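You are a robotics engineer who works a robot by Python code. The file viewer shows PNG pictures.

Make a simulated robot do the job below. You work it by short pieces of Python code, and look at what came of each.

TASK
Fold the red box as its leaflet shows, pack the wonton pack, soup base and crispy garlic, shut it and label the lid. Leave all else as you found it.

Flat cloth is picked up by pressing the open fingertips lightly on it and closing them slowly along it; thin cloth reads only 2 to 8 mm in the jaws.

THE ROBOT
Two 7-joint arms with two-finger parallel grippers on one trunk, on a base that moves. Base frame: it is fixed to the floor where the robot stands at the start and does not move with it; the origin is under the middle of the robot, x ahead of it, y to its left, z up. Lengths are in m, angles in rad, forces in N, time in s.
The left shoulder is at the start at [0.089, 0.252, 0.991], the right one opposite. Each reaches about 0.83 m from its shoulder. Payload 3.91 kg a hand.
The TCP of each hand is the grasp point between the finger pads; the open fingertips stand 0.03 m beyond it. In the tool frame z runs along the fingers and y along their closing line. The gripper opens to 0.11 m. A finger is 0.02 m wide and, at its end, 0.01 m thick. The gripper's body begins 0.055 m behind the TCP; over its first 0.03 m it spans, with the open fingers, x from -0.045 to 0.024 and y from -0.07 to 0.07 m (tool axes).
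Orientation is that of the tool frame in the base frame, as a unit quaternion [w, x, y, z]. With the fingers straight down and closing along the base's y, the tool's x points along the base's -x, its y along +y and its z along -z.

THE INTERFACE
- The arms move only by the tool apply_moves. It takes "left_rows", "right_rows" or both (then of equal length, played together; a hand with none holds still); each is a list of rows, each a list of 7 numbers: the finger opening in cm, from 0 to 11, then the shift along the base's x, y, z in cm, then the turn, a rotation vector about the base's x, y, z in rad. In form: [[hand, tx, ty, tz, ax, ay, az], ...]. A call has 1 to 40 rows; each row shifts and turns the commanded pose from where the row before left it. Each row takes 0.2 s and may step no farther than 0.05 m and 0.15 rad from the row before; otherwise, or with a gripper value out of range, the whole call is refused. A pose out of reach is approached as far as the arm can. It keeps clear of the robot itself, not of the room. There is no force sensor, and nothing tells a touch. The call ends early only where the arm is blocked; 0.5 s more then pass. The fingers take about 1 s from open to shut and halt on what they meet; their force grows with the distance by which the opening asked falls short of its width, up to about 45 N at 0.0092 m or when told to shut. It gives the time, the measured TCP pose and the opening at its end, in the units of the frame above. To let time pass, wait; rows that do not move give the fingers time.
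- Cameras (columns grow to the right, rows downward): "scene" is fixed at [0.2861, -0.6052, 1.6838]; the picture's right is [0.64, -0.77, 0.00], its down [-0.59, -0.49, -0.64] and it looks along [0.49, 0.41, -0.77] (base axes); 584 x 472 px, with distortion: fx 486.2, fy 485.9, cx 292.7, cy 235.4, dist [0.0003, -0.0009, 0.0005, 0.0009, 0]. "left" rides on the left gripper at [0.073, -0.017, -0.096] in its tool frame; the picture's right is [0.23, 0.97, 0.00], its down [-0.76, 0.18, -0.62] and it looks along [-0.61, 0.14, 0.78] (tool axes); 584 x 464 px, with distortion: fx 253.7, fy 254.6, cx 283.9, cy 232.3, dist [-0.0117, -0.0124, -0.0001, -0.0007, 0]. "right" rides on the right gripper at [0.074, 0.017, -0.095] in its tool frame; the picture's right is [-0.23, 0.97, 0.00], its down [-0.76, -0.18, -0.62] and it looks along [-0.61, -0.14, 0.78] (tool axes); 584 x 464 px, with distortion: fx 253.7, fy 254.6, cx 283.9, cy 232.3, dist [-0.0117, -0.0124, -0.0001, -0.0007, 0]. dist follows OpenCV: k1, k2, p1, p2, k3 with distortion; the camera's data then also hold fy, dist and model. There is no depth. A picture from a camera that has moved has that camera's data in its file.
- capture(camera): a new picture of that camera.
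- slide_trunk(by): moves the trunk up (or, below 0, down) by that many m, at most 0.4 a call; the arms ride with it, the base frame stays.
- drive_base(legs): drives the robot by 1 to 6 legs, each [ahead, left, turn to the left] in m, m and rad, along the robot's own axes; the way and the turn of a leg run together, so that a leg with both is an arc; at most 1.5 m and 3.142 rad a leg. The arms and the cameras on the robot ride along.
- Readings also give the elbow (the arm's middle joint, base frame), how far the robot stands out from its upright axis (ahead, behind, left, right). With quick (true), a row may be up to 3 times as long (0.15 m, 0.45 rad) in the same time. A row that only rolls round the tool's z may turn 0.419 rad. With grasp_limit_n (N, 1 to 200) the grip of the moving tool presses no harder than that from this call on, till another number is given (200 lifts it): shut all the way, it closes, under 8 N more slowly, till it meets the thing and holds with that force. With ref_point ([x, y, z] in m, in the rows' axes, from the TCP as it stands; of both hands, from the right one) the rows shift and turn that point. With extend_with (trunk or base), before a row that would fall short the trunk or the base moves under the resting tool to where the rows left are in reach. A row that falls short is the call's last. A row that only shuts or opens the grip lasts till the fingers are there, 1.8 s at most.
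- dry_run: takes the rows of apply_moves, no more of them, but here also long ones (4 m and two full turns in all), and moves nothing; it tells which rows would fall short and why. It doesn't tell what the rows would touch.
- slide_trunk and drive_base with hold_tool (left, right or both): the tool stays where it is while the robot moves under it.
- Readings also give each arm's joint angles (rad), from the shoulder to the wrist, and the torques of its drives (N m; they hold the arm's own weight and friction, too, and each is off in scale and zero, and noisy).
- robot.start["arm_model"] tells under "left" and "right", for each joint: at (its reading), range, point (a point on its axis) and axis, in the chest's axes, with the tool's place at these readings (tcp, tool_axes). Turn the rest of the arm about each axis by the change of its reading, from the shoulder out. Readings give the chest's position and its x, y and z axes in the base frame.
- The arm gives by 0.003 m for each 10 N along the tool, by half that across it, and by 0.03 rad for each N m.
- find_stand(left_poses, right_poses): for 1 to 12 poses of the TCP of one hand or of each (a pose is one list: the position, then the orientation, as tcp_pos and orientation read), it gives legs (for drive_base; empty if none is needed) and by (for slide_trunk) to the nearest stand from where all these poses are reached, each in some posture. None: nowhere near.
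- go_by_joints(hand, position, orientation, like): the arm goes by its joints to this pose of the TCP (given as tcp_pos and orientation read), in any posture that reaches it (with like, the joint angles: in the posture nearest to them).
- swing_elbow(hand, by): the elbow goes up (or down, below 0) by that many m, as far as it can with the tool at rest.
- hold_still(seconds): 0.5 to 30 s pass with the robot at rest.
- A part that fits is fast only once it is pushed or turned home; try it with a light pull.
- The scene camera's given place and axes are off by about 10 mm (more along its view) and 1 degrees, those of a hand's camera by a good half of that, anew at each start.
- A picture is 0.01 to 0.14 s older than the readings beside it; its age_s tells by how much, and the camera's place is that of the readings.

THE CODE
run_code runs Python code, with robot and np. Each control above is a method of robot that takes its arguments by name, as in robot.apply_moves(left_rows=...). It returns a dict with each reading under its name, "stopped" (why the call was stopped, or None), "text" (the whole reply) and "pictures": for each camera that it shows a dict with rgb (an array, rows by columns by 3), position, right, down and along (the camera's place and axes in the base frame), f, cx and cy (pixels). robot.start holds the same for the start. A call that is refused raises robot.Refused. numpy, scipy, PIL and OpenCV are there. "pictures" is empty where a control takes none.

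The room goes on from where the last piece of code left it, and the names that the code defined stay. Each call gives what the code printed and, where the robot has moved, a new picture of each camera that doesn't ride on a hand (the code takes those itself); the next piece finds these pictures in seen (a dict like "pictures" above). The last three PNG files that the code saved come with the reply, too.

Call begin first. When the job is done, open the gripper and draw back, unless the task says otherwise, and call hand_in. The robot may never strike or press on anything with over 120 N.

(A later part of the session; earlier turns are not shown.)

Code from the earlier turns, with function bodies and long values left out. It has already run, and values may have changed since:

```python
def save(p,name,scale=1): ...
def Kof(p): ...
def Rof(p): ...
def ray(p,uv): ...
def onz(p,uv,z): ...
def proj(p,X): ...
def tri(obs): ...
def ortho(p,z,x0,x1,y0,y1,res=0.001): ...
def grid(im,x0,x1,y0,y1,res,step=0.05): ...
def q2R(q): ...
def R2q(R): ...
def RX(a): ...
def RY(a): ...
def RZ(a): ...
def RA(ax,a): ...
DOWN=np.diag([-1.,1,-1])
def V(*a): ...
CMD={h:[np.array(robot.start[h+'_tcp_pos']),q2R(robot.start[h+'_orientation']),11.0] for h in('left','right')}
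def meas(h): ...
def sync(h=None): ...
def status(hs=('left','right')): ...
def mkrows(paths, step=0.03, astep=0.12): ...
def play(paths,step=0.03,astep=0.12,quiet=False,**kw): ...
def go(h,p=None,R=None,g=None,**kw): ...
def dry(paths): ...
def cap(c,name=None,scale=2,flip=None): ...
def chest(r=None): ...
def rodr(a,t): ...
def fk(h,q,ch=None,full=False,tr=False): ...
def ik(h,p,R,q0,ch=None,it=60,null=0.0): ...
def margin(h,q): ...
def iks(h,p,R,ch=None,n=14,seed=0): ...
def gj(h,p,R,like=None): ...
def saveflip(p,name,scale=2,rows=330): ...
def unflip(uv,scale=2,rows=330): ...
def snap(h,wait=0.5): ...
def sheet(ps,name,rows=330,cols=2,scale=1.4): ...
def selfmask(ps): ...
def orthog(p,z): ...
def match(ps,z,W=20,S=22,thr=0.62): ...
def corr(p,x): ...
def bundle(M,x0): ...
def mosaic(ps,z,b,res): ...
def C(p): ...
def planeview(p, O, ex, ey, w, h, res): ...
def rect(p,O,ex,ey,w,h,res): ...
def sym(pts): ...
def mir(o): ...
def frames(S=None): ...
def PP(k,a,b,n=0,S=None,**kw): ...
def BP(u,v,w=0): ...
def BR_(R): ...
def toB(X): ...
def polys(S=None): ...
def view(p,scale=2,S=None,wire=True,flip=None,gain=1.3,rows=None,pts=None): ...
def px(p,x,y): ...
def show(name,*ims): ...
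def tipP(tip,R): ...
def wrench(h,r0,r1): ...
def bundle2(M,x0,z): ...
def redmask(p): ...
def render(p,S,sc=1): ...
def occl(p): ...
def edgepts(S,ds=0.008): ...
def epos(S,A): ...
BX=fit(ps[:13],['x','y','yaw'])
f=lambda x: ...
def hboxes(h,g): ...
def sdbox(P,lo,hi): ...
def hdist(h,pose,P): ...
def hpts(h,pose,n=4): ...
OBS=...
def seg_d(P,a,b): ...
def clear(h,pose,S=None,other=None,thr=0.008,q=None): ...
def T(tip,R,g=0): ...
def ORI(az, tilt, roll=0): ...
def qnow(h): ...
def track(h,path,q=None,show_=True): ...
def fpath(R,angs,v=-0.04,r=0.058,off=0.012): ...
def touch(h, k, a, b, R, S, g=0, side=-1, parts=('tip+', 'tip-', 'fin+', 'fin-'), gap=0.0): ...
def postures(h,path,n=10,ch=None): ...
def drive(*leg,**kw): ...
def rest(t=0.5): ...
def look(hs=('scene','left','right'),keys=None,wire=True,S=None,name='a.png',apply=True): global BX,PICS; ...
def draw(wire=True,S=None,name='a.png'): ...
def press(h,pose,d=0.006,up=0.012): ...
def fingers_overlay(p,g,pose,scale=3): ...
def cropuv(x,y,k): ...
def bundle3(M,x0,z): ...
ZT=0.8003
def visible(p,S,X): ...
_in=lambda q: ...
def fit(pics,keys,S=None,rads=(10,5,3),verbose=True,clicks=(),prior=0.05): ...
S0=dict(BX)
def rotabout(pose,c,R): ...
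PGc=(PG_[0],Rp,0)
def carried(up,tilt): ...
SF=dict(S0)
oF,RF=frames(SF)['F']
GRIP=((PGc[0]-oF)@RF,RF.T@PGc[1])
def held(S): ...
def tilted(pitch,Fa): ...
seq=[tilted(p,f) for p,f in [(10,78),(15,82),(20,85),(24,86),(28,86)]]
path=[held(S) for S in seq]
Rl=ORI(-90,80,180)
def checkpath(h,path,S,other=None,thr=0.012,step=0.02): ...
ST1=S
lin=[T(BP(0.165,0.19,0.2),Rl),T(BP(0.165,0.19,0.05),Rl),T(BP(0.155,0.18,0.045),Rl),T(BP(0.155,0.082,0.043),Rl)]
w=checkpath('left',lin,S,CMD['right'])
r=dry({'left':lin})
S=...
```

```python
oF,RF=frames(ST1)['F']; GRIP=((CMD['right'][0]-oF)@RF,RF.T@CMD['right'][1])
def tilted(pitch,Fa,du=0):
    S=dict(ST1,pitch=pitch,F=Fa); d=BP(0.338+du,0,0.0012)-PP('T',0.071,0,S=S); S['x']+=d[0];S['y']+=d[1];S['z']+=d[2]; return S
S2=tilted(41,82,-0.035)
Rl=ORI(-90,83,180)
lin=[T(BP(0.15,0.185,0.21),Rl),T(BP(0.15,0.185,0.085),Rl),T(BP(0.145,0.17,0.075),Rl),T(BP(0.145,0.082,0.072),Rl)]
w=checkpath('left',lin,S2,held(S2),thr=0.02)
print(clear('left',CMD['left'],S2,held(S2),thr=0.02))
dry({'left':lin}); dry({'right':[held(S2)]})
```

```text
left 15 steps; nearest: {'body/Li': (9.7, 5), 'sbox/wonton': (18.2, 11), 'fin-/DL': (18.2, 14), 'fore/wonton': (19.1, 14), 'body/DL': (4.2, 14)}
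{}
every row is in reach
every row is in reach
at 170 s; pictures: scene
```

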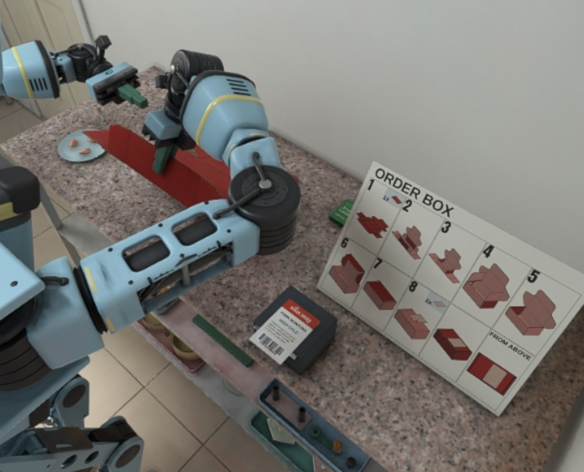

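```python
play({'right':[held(tilted(35,82,-0.02)),held(S2)]},step=0.012,astep=0.05)
S=look(keys=['x','y','z','yaw','pitch','roll','F','B','lid'],S=S2,apply=False); ST2=S
w=checkpath('left',lin,S,CMD['right'],thr=0.015)
r=dry({'left':lin})
if 'every row' in r['text'] and min([v[0] for v in w.values()]+[99])>0:
    play({'left':lin},step=0.02)
    look(S=ST2)
```

```text
right p [0.6934 0.0194 1.1128] err mm [0.  0.5 0.2] rot err [-0.1  0.3 -0. ] gap 0.0024 q [1.969, 0.271, -1.393, 1.304, -0.948, 1.768, -0.33] elbow [0.6131, -0.2738, 1.2108]
n 263 med px 0.32 x=0.7088 y=0.0236 z=1.0144 yaw=-0.3(0.2) pitch=42.5(0.4) roll=0.8(0.1) F=80.2(0.6) B=3.5(1.2) lid=0.2(0.9)
left 15 steps; nearest: {'body/Li': (12.1, 5), 'fore/wonton': (19.1, 14), 'fin-/DL': (14.4, 14), 'body/DL': (4.5, 14)}
every row is in reach
left p [0.8186 0.1344 0.877 ] err mm [-0.8 -0.6  1. ] rot err [ 0.2 -0.1  0.1] gap 0.0 q [1.269, 0.419, -1.14, 0.826, -0.545, 1.201, -1.859] elbow [0.5419, 0.401, 1.0087]
at 176 s; pictures: scene, a.png, s.png
```

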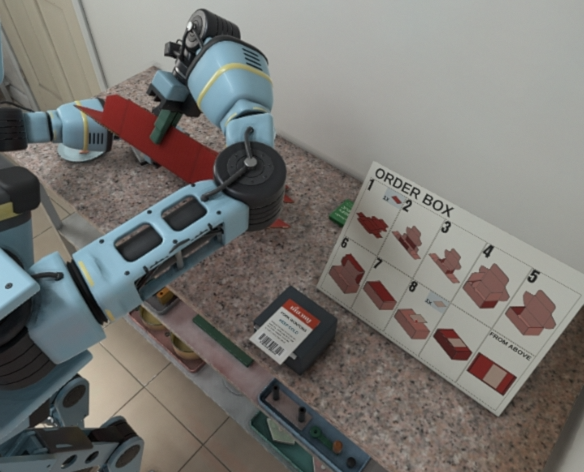

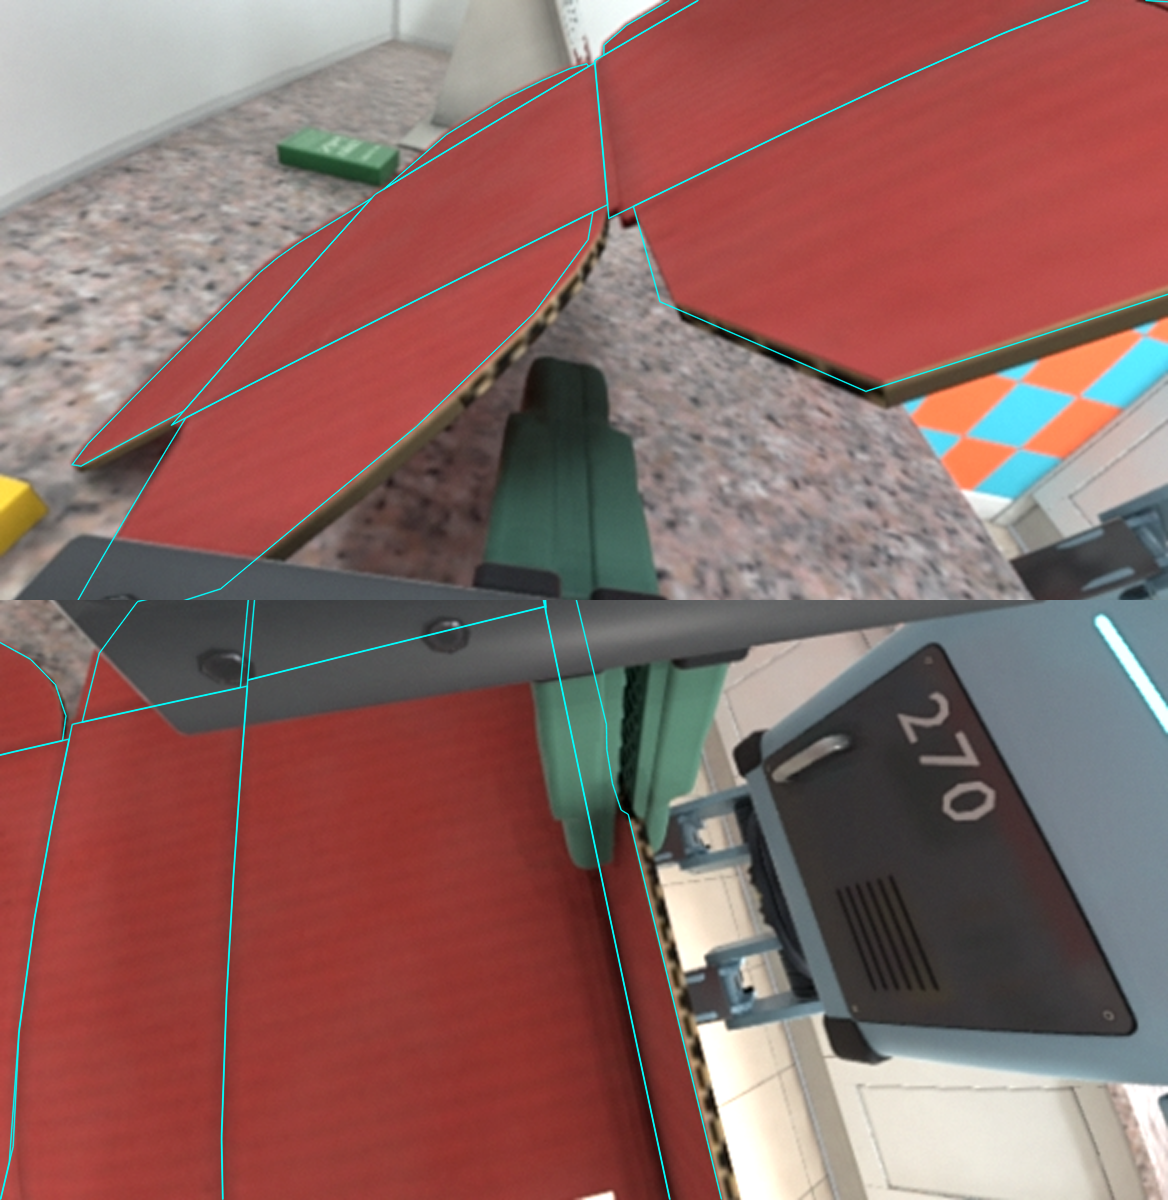

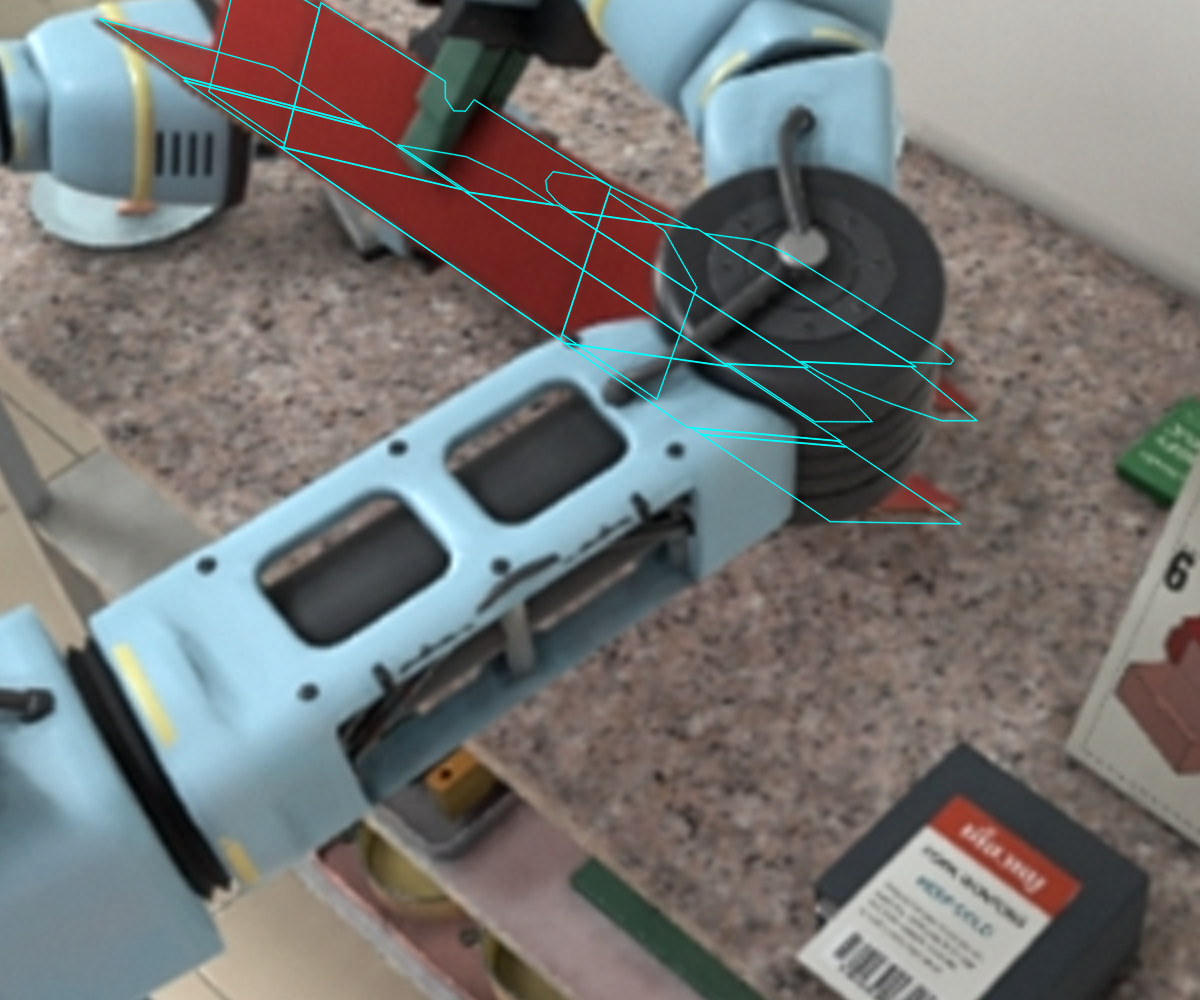

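```python
piv=BP(0.152,0.0,0.088)
a0=(piv-frames(ST2)['lid'][0])@frames(ST2)['lid'][1]; print('pivot in lid',a0)
def seesaw(pitch,Fa,a=0.04,n=0.0):
    S=dict(ST2,pitch=pitch,F=Fa,roll=0,B=1,lid=-1); d=piv-PP('lid',a,0,n,S=S); S['x']+=d[0];S['z']+=d[2]; return S
seq=[seesaw(36,82,a0[0],a0[2]*0.6),seesaw(28,83,0.036,0)]+[seesaw(p,85,0.038) for p in (20,12,4,-4,-12,-17)]
from scipy.optimize import brentq
pe=brentq(lambda p:PP('F',0,0,S=seesaw(p,88,0.038))[2]-ZT-0.003,-30,-10); seq.append(seesaw(pe,86,0.038)); print(pe,PP('F',0,0,S=seq[-1]))
ql=qnow('left')
for S in seq: print(round(S['pitch']),clear('left',CMD['left'],S,held(S),0.012,ql),np.round(toB(PP('T',0.071,0,S=S)),3))
path=[held(S) for S in seq]
dry({'right':path}); track('right',path)
```

```text
pivot in lid [ 0.0267  0.     -0.0209]
-19.83195773838498 [0.5935 0.0239 0.8033]
36 {'tip-/DL': 11.2, 'fin-/DL': 4.3, 'body/DL': 5.3, 'fore/wonton': 18.9} [ 0.298  0.001 -0.003]
28 {'body/BL': 6.0, 'tip+/lid': 5.8, 'tip-/lid': 1.1, 'tip+/DL': 4.2, 'tip-/DL': -0.4, 'fin+/DL': -0.3, 'fin-/DL': -6.0, 'body/DL': 5.8, 'fore/wonton': 18.9, 'fore/Li': 6.9} [0.295 0.    0.012]
20 {'body/BL': 1.9, 'tip+/lid': 5.3, 'tip-/lid': 2.1, 'tip+/DL': 3.9, 'tip-/DL': 0.5, 'fin+/DL': -0.8, 'fin-/DL': -5.9, 'body/DL': 5.5, 'fore/wonton': 18.9, 'fore/Li': 8.5} [0.302 0.    0.033]
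12 {'body/BL': 2.7, 'tip+/lid': 4.5, 'tip-/lid': 2.6, 'tip+/DL': 2.9, 'tip-/DL': 0.9, 'fin+/DL': -1.9, 'fin-/DL': -5.4, 'body/DL': 5.2, 'fore/wonton': 18.9} [0.309 0.    0.055]
4 {'body/BL': 3.8, 'tip+/lid': 3.8, 'tip-/lid': 3.1, 'tip+/DL': 2.0, 'tip-/DL': 1.3, 'fin+/DL': -3.0, 'fin-/DL': -4.9, 'body/DL': 4.9, 'fore/wonton': 18.9} [0.312 0.    0.077]
-4 {'body/BL': 4.8, 'tip+/lid': 2.2, 'tip-/lid': 2.9, 'tip+/DL': 0.4, 'tip-/DL': 1.1, 'fin+/DL': -4.0, 'fin-/DL': -4.3, 'body/DL': 4.2, 'fore/wonton': 18.9} [0.312 0.    0.099]
-12 {'body/BL': 5.7, 'tip+/lid': -0.1, 'tip-/lid': 2.1, 'tip+/DL': -1.1, 'tip-/DL': 0.1, 'fin+/DL': -5.8, 'fin-/DL': -4.4, 'body/DL': 3.3, 'fore/wonton': 18.9} [0.309 0.    0.121]
-17 {'body/BL': 6.3, 'tip+/lid': -1.2, 'tip-/lid': 1.4, 'tip+/DL': -2.0, 'tip-/DL': -0.5, 'fin+/DL': -7.1, 'fin-/DL': -4.4, 'body/DL': 2.7, 'fore/wonton': 18.9} [0.305 0.    0.135]
-20 {'body/BL': 6.6, 'tip+/lid': -1.5, 'tip-/lid': 1.0, 'tip+/DL': -2.6, 'tip-/DL': -0.8, 'fin+/DL': -7.4, 'fin-/DL': -4.5, 'body/DL': 2.3, 'fore/wonton': 18.9} [0.303 0.    0.142]
every row is in reach
right track: min margin 0.20 err 0.0001 [ 1.67  0.38 -1.95  2.28 -2.57  1.35  0.47]
at 176 s; pictures: scene
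```

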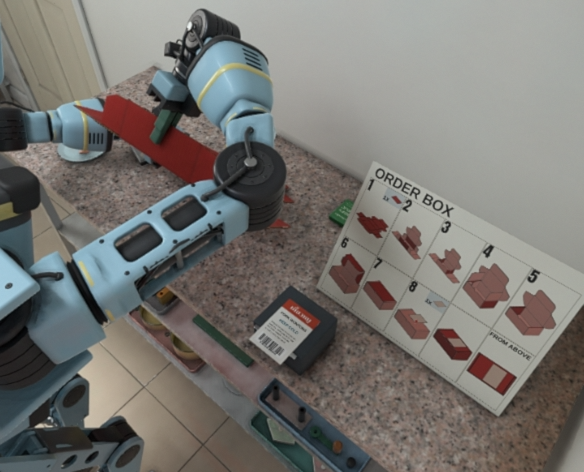

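```python
Rl=ORI(-90,88,180); PLp=T(BP(0.145,0.083,0.086),Rl)
piv=BP(0.150,0.0,0.100)
seq=[seesaw(36,82,0.028,-0.003),seesaw(28,83,0.033,0)]+[seesaw(p,85,0.034) for p in (20,12,4,-4,-12,-18)]
pe=brentq(lambda p:PP('F',0,0,S=seesaw(p,88,0.034))[2]-ZT-0.004,-35,-10); seq.append(seesaw(pe,86,0.034)); print(pe,PP('F',0,0,S=seq[-1]))
for S in seq: print(round(S['pitch']),clear('left',PLp,S,held(S),0.004,ql),np.round(toB(PP('T',0.071,0,S=S)),3))
path=[held(S) for S in seq]
go('left',*PLp,step=0.005,astep=0.03,quiet=True)
play({'right':path[:4]},step=0.012,astep=0.05)
S=look(keys=['x','y','z','yaw','pitch','roll','F','B','lid'],S=seq[3],apply=False)
```

```text
-22.971338068011313 [0.6002 0.0239 0.8043]
36 {'tip-/lid': 1.4, 'tip-/DL': 1.3, 'fin-/DL': -2.7, 'fore/wonton': 18.9} [0.289 0.    0.003]
28 {'tip-/lid': -0.5, 'tip+/DL': 3.4, 'tip-/DL': -0.2, 'fin+/DL': 1.5, 'fin-/DL': -4.3, 'fore/wonton': 18.9, 'fore/Li': 9.2} [0.296 0.    0.023]
20 {'tip+/lid': 3.8, 'tip-/lid': 0.3, 'tip+/DL': 3.0, 'tip-/DL': -0.2, 'fin+/DL': 1.1, 'fin-/DL': -3.3, 'fore/wonton': 18.9, 'fore/Li': 8.0} [0.304 0.    0.044]
12 {'tip+/lid': 3.3, 'tip-/lid': 1.2, 'tip+/DL': 2.5, 'tip-/DL': 0.6, 'fin+/DL': 0.5, 'fin-/DL': -2.2, 'fore/wonton': 18.9, 'fore/Li': 9.9} [0.31  0.    0.066]
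4 {'tip+/lid': 2.7, 'tip-/lid': 2.0, 'tip+/DL': 2.1, 'tip-/DL': 1.5, 'fin+/DL': -0.0, 'fin-/DL': -1.4, 'fore/wonton': 18.9} [0.314 0.    0.089]
-4 {'tip+/lid': 1.4, 'tip-/lid': 2.1, 'tip+/DL': 0.8, 'tip-/DL': 1.5, 'fin+/DL': -1.0, 'fin-/DL': -0.6, 'fore/wonton': 18.9} [0.314 0.    0.111]
-12 {'tip+/lid': -0.5, 'tip-/lid': 1.4, 'tip+/DL': -1.0, 'tip-/DL': 1.0, 'fin+/DL': -3.2, 'fin-/DL': -1.1, 'fore/wonton': 18.9} [0.31  0.    0.134]
-18 {'tip+/lid': -1.9, 'tip-/lid': 1.0, 'tip+/DL': -2.2, 'tip-/DL': 0.7, 'fin+/DL': -4.6, 'fin-/DL': -1.5, 'fore/wonton': 18.9} [0.306 0.    0.151]
-23 {'tip+/lid': -2.9, 'tip-/lid': 0.6, 'tip+/DL': -3.2, 'tip-/DL': 0.5, 'fin+/DL': -5.9, 'fin-/DL': -1.8, 'fore/wonton': 18.9} [0.301 0.    0.164]
right p [0.5916 0.0181 1.013 ] err mm [ 0.6 -1.3 -0.2] rot err [-0.2  0.4 -0.3] gap 0.0024 q [1.932, 0.464, -1.559, 2.073, -1.45, 1.328, 0.04] elbow [0.5933, -0.3382, 1.1949]
n 229 med px 0.40 x=0.6481 y=0.0232 z=0.9348 yaw=-0.3(0.1) pitch=12.5(0.3) roll=-0.0(0.1) F=85.0(0.4) B=1.7(0.8) lid=0.5(0.6)
at 181 s; pictures: scene, a.png, s.png
```

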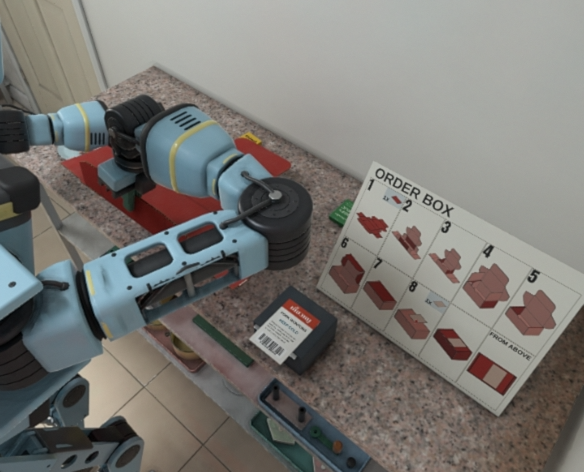

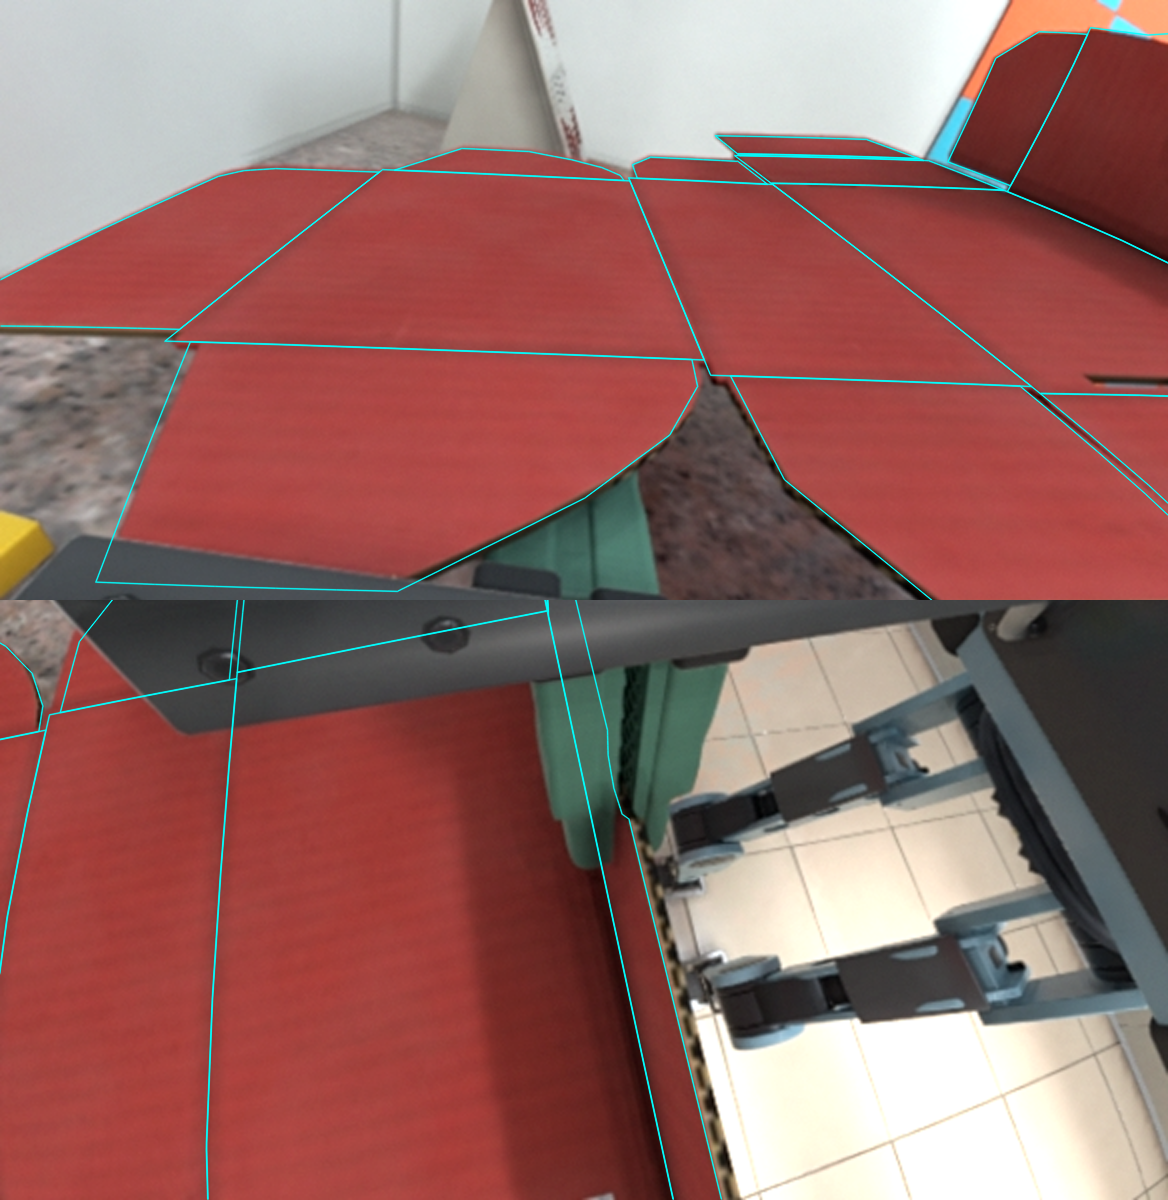

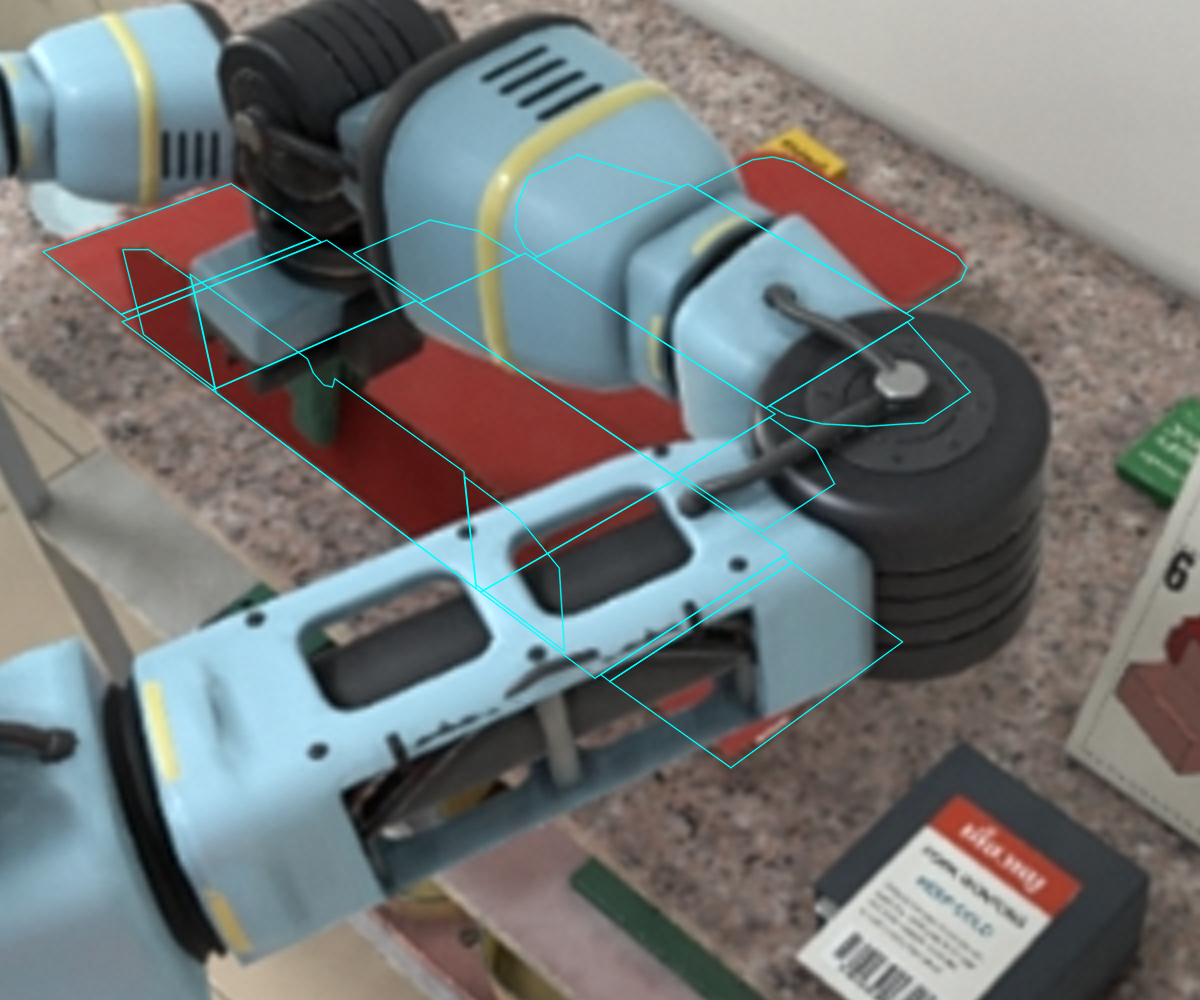

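```python
seq=[seesaw(p,f,0.036) for p,f in ((4,86),(-4,88),(-12,89),(-18,90))]
pe=brentq(lambda p:PP('F',0,0,S=seesaw(p,90,0.036))[2]-ZT-0.003,-35,-10); seq.append(seesaw(pe,90,0.036))
path=[held(S) for S in seq]
r=dry({'right':path})
if 'every row' in r['text']:
    play({'right':path},step=0.01,astep=0.05)
    S=look(keys=['x','y','z','yaw','pitch','roll','F','B','lid'],S=seq[-1],apply=False)
    print(PP('F',0,0.1,S=S),PP('F',0,-0.1,S=S))
```

```text
every row is in reach
right p [0.5716 0.0187 0.8619] err mm [ 0.2 -0.8  0.6] rot err [ 0.1  0.1 -0.1] gap 0.0024 q [1.691, 0.382, -1.95, 2.269, -2.531, 1.318, 0.461] elbow [0.5928, -0.3109, 1.1066]
n 203 med px 0.17 x=0.6578 y=0.0266 z=0.8294 yaw=0.0(0.1) pitch=-24.9(0.8) roll=-0.4(0.1) F=92.5(0.9) B=0.3(2.2) lid=0.2(1.6)
[ 0.5981 -0.0734  0.8024] [0.5986 0.1265 0.8012]
at 186 s; pictures: scene, a.png, s.png
```

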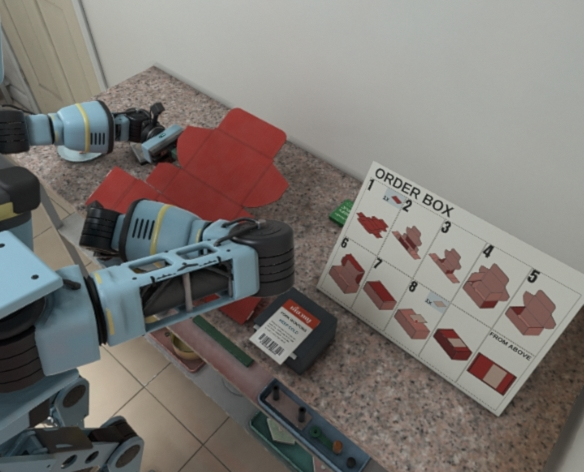

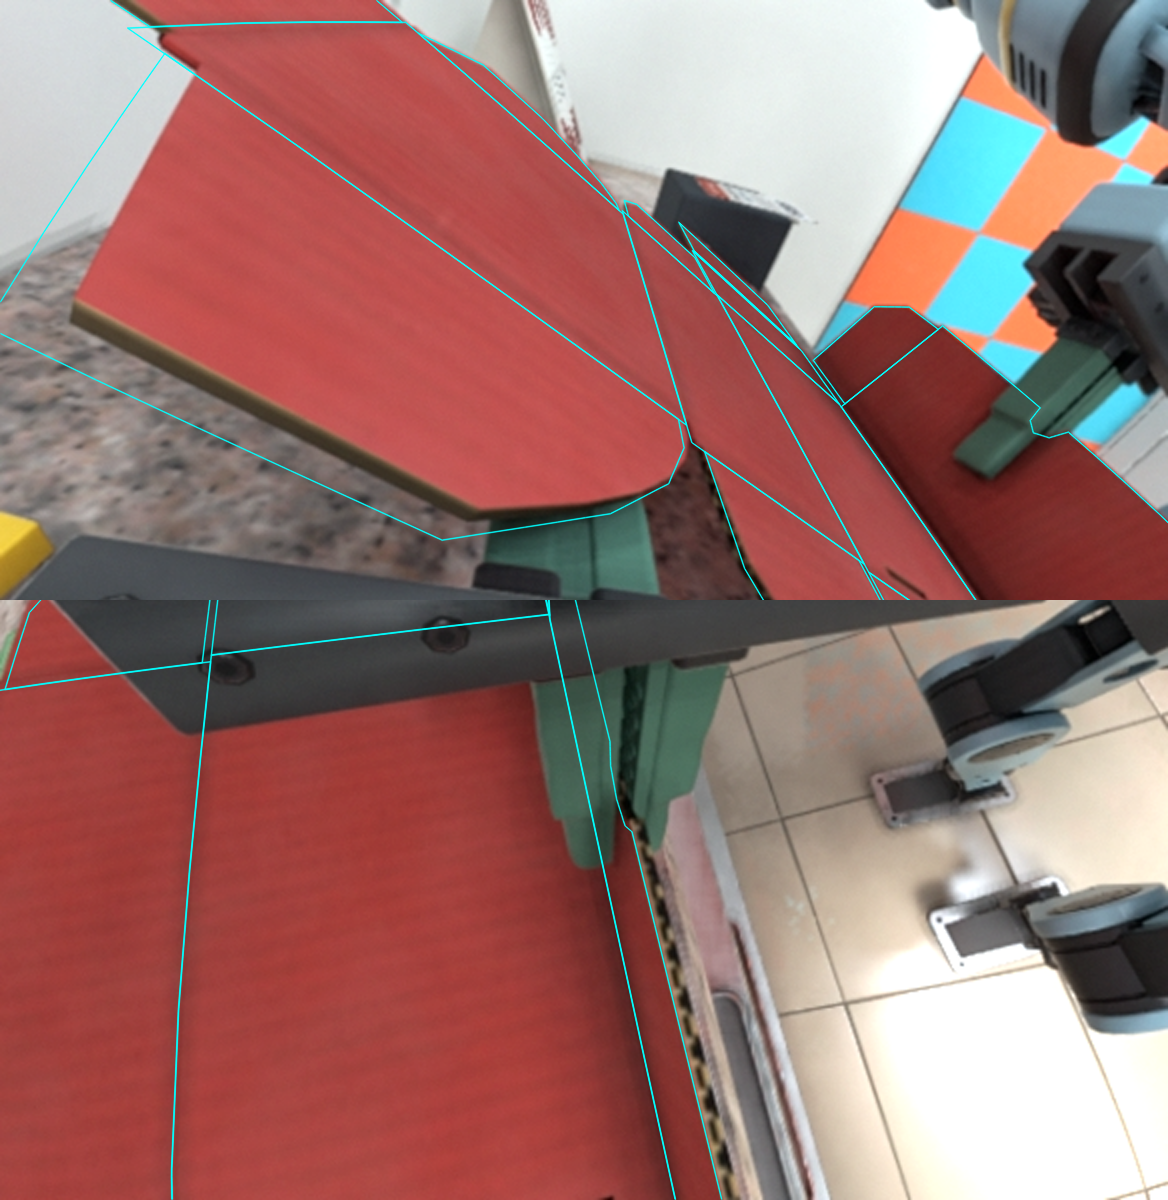

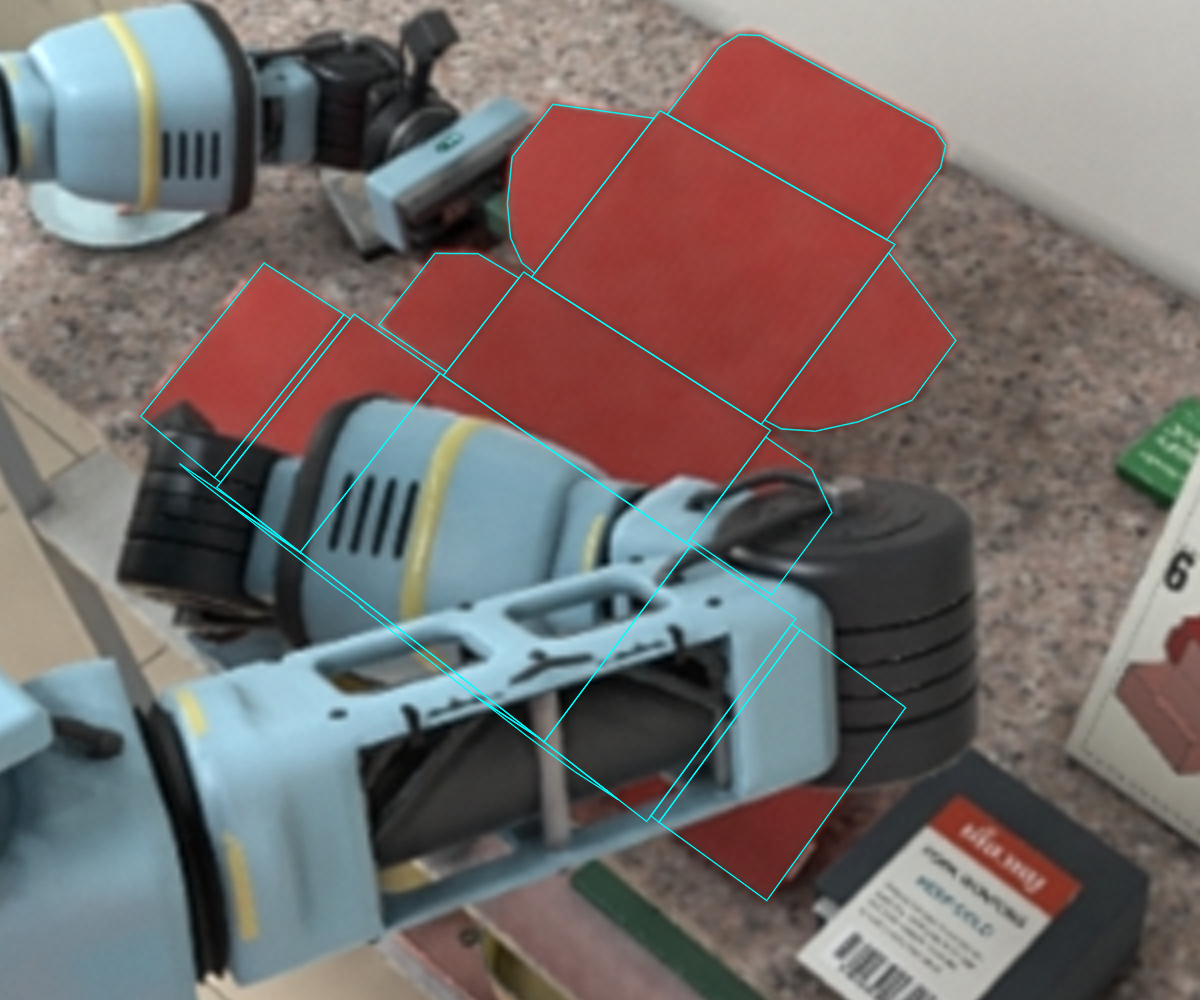

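```python
ST3=dict(S,y=0.0235,DL=3)
play({'right':[(None,None,1.0),(None,None,2.0),(None,None,3.0)]},quiet=True); rest()
P=CMD['right']
go('right',P[0]-0.06*P[1][:,2],step=0.015,quiet=True)
Rh=RX(15)@RZ(-90)@DOWN
go('right',V(0.62,-0.03,1.0),Rh)
S=look(keys=['x','y','z','yaw','pitch','roll','F','B','lid','DL'],S=ST3,apply=False); ST3=S
```

```text
right p [ 0.6203 -0.0299  0.9997] err mm [ 0.3  0.1 -0.3] rot err [-0.1  0.1  0.1] gap 0.0306 q [1.972, 0.621, -1.641, 2.135, -1.548, 1.255, -0.065] elbow [0.5713, -0.3836, 1.2044]
n 248 med px 0.34 x=0.6549 y=0.0226 z=0.8295 yaw=0.6(0.1) pitch=-23.1(0.8) roll=0.9(0.1) F=91.8(0.8) B=1.0(2.2) lid=1.1(1.6) DL=3.2(0.8)
at 191 s; pictures: scene, a.png, s.png
```

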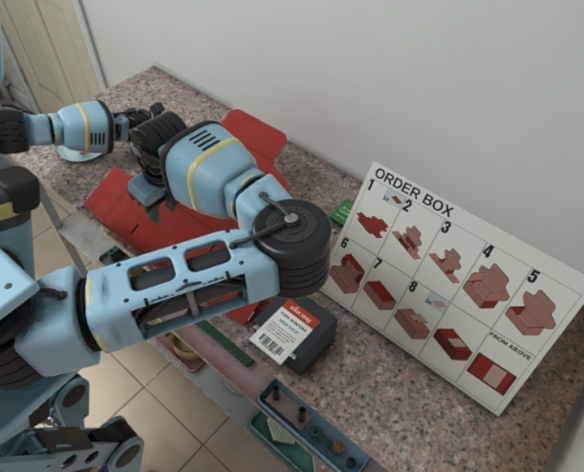

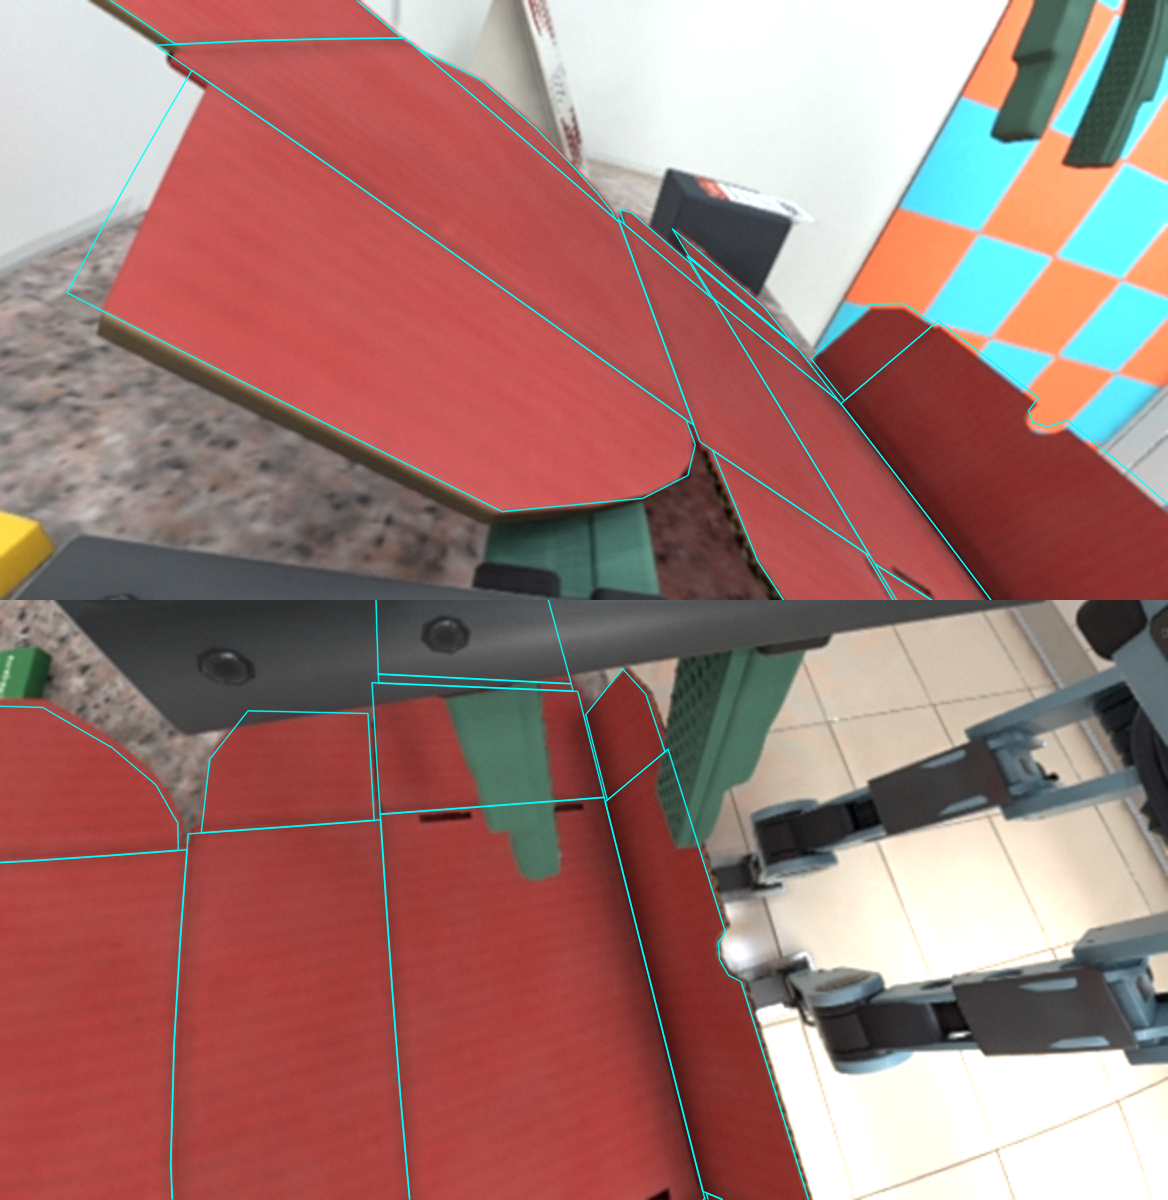

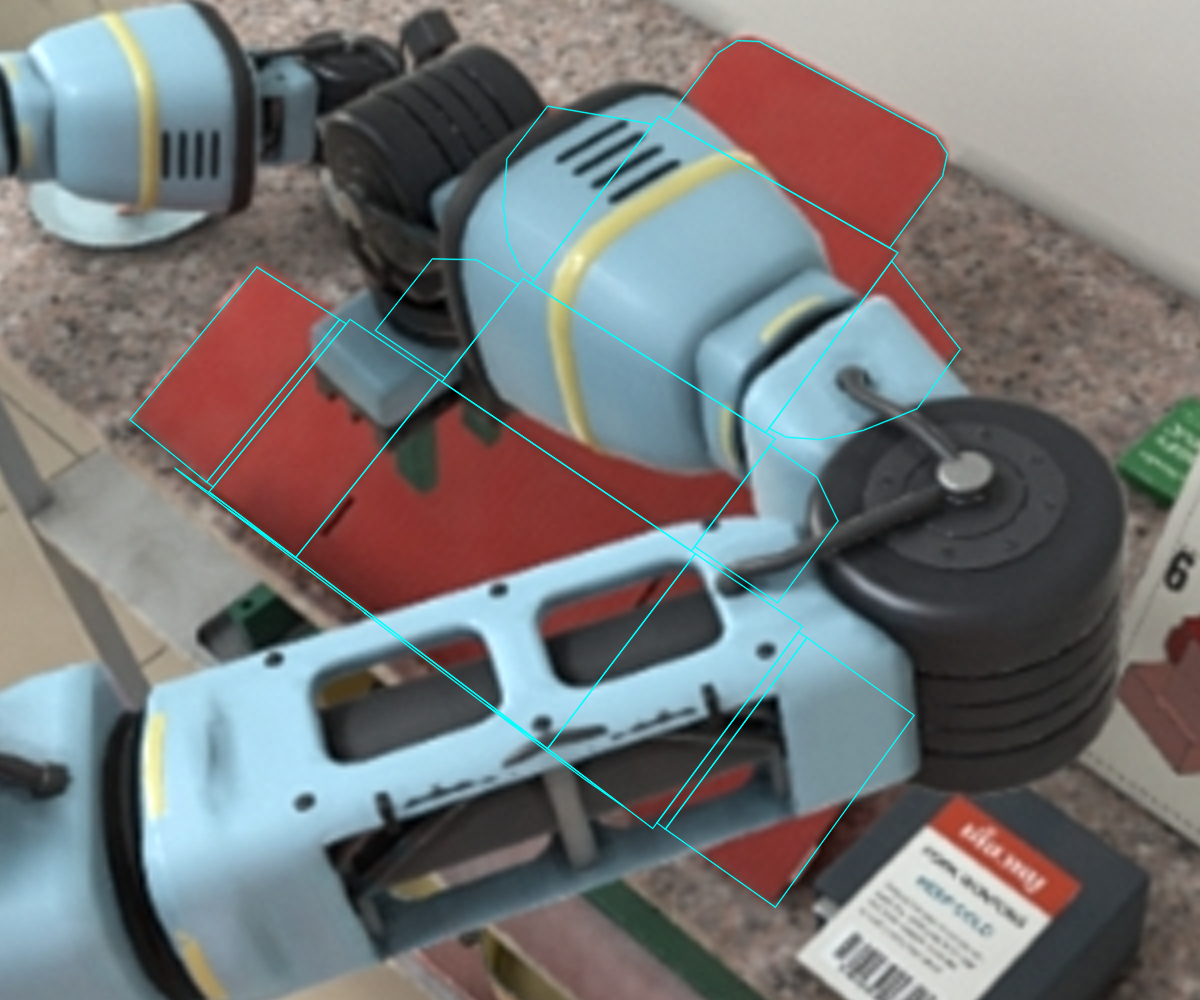

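```python
cF=(PP('F',0,0,S=ST3)); print(cF)
def lying(pitch,B,lid):
    S=dict(ST3,pitch=pitch,B=B,lid=lid,roll=0,DL=0); d=V(cF[0],cF[1],ZT+0.0012)-PP('F',0,0,S=S); S['x']+=d[0];S['y']+=d[1];S['z']+=d[2]; return S
BX=lying(0,0,0); print(BX)
Rh=BR_(RY(-18)@DOWN)
sts=[lying(-24.5+24.5*t,1+47*t,1+5*t) for t in np.linspace(0,1,7)]
rp=[touch('right','base',0.02,0.01,Rh,S,g=8,side=1,parts=('tip+','tip-')) for S in sts]
lp=[touch('left','lid',0.04,0.082,ORI(-90-4*t,88,180),S,parts=('tip+','tip-')) for S,t in zip(sts,np.linspace(0,1,7))]
print(lp[0][0]-CMD['left'][0])
for S,a,b in zip(sts,rp,lp): print(np.round(b[0],3),clear('right',a,S,b,0.004),clear('left',b,S,None,0.002))
pre=[(rp[0][0]+V(-0.01,0,0.08),Rh,8),(rp[0][0]+V(-0.003,0,0.008),Rh,8)]
checkpath('right',pre,ST3,CMD['left'])
dry({'right':pre+rp,'left':[None,None]+lp})
```

```text
[0.5946 0.022  0.8037]
{'x': np.float64(0.6602046146882522), 'y': np.float64(0.022649011283585357), 'z': np.float64(0.8015), 'yaw': 0.5834325158196862, 'pitch': 0, 'roll': 0, 'F': 91.8113732359828, 'B': 0, 'FL': 0.0, 'FR': 0.0, 'BL': 0.0, 'BR': 0.0, 'lid': 0, 'DL': 0, 'DR': 0.0, 'T': 0.0, 'L': 0.0, 'R': 0.0, 'Li': 0.0, 'Ri': 0.0}
[0.0059 0.0001 0.0075]
[0.825 0.136 0.895] {'tip+/base': -0.0, 'tip-/base': -0.0} {'tip+/lid': -0.1, 'tip+/DL': -0.5, 'fin+/DL': -3.4, 'fin-/DL': 1.7}
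[0.826 0.136 0.894] {'tip+/base': -0.1, 'tip-/base': -0.1} {'tip+/lid': -0.0, 'tip+/DL': -0.2, 'fin+/DL': -4.0}
[0.827 0.136 0.893] {'tip+/base': -0.1, 'tip-/base': -0.1} {'tip+/lid': -0.1, 'tip+/DL': -0.1, 'fin+/DL': -3.0}
[0.825 0.136 0.891] {'tip+/base': -0.1, 'tip-/base': -0.1} {'tip+/lid': -0.1, 'tip+/DL': 0.0, 'fin+/DL': -3.3}
[0.823 0.136 0.889] {'tip+/base': -0.1, 'tip-/base': -0.1} {'tip+/lid': -0.1, 'tip+/DL': 0.0, 'fin+/DL': -2.8}
[0.819 0.136 0.887] {'tip+/base': -0.0, 'tip-/base': -0.0} {'tip+/lid': -0.1, 'tip+/DL': -0.1, 'fin+/DL': -3.0}
[0.813 0.136 0.884] {'tip+/base': -0.0, 'tip-/base': -0.0, 'tip+/table': 1.6, 'tip-/table': 1.6} {'tip+/lid': -0.0, 'tip+/DL': -0.0, 'fin+/DL': -2.6}
right 16 steps; nearest: {'tip+/base': (7.8, 15), 'tip-/base': (9.2, 15)}
every row is in reach
at 191 s; pictures: scene
```

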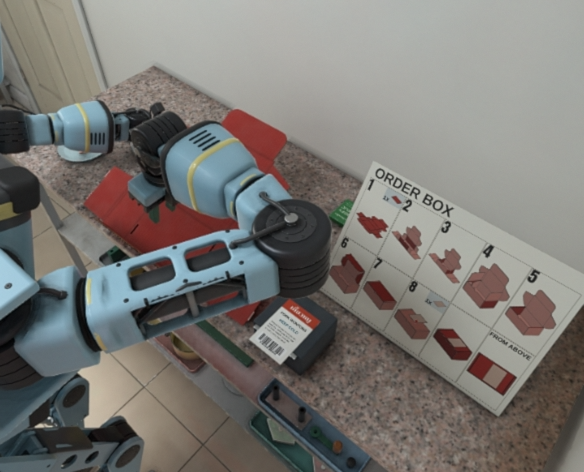

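```python
off=CMD['left'][0]-lp[0][0]
lp2=[(P[0]+off*(1-t),P[1],0) for P,t in zip(lp,np.linspace(0,1,7))]
play({'right':pre},quiet=True); r0=rest()
play({'right':rp+[(rp[-1][0]+V(0,0,-0.008),Rh,8)],'left':lp2+[None]},step=0.004)
print(wrench('right',r0,rest()))
S=look(keys=['x','y','yaw','B','lid','DL'],S=dict(sts[-1],DL=5))
```

```text
right p [0.6699 0.0332 0.8337] err mm [-0.9  0.4  7.9] rot err [ 0.  -0.6  0. ] gap 0.0795 q [1.841, 0.173, -2.03, 1.798, -2.128, 1.19, -1.323] elbow [0.6136, -0.2417, 1.1462]
left p [0.8127 0.1375 0.8845] err mm [-0.8  1.4  0.1] rot err [-0.2 -0.2  0.1] gap 0.0 q [1.258, 0.379, -1.101, 0.738, -0.504, 1.325, -1.908] elbow [0.5444, 0.3861, 1.0042]
[ -1.0567   2.2305 -18.4168]
n 219 med px 0.36 x=0.6606 y=0.0219 yaw=0.7(0.1) B=50.4(1.1) lid=2.1(1.8) DL=5.7(0.6)
at 200 s; pictures: scene, a.png, s.png
```

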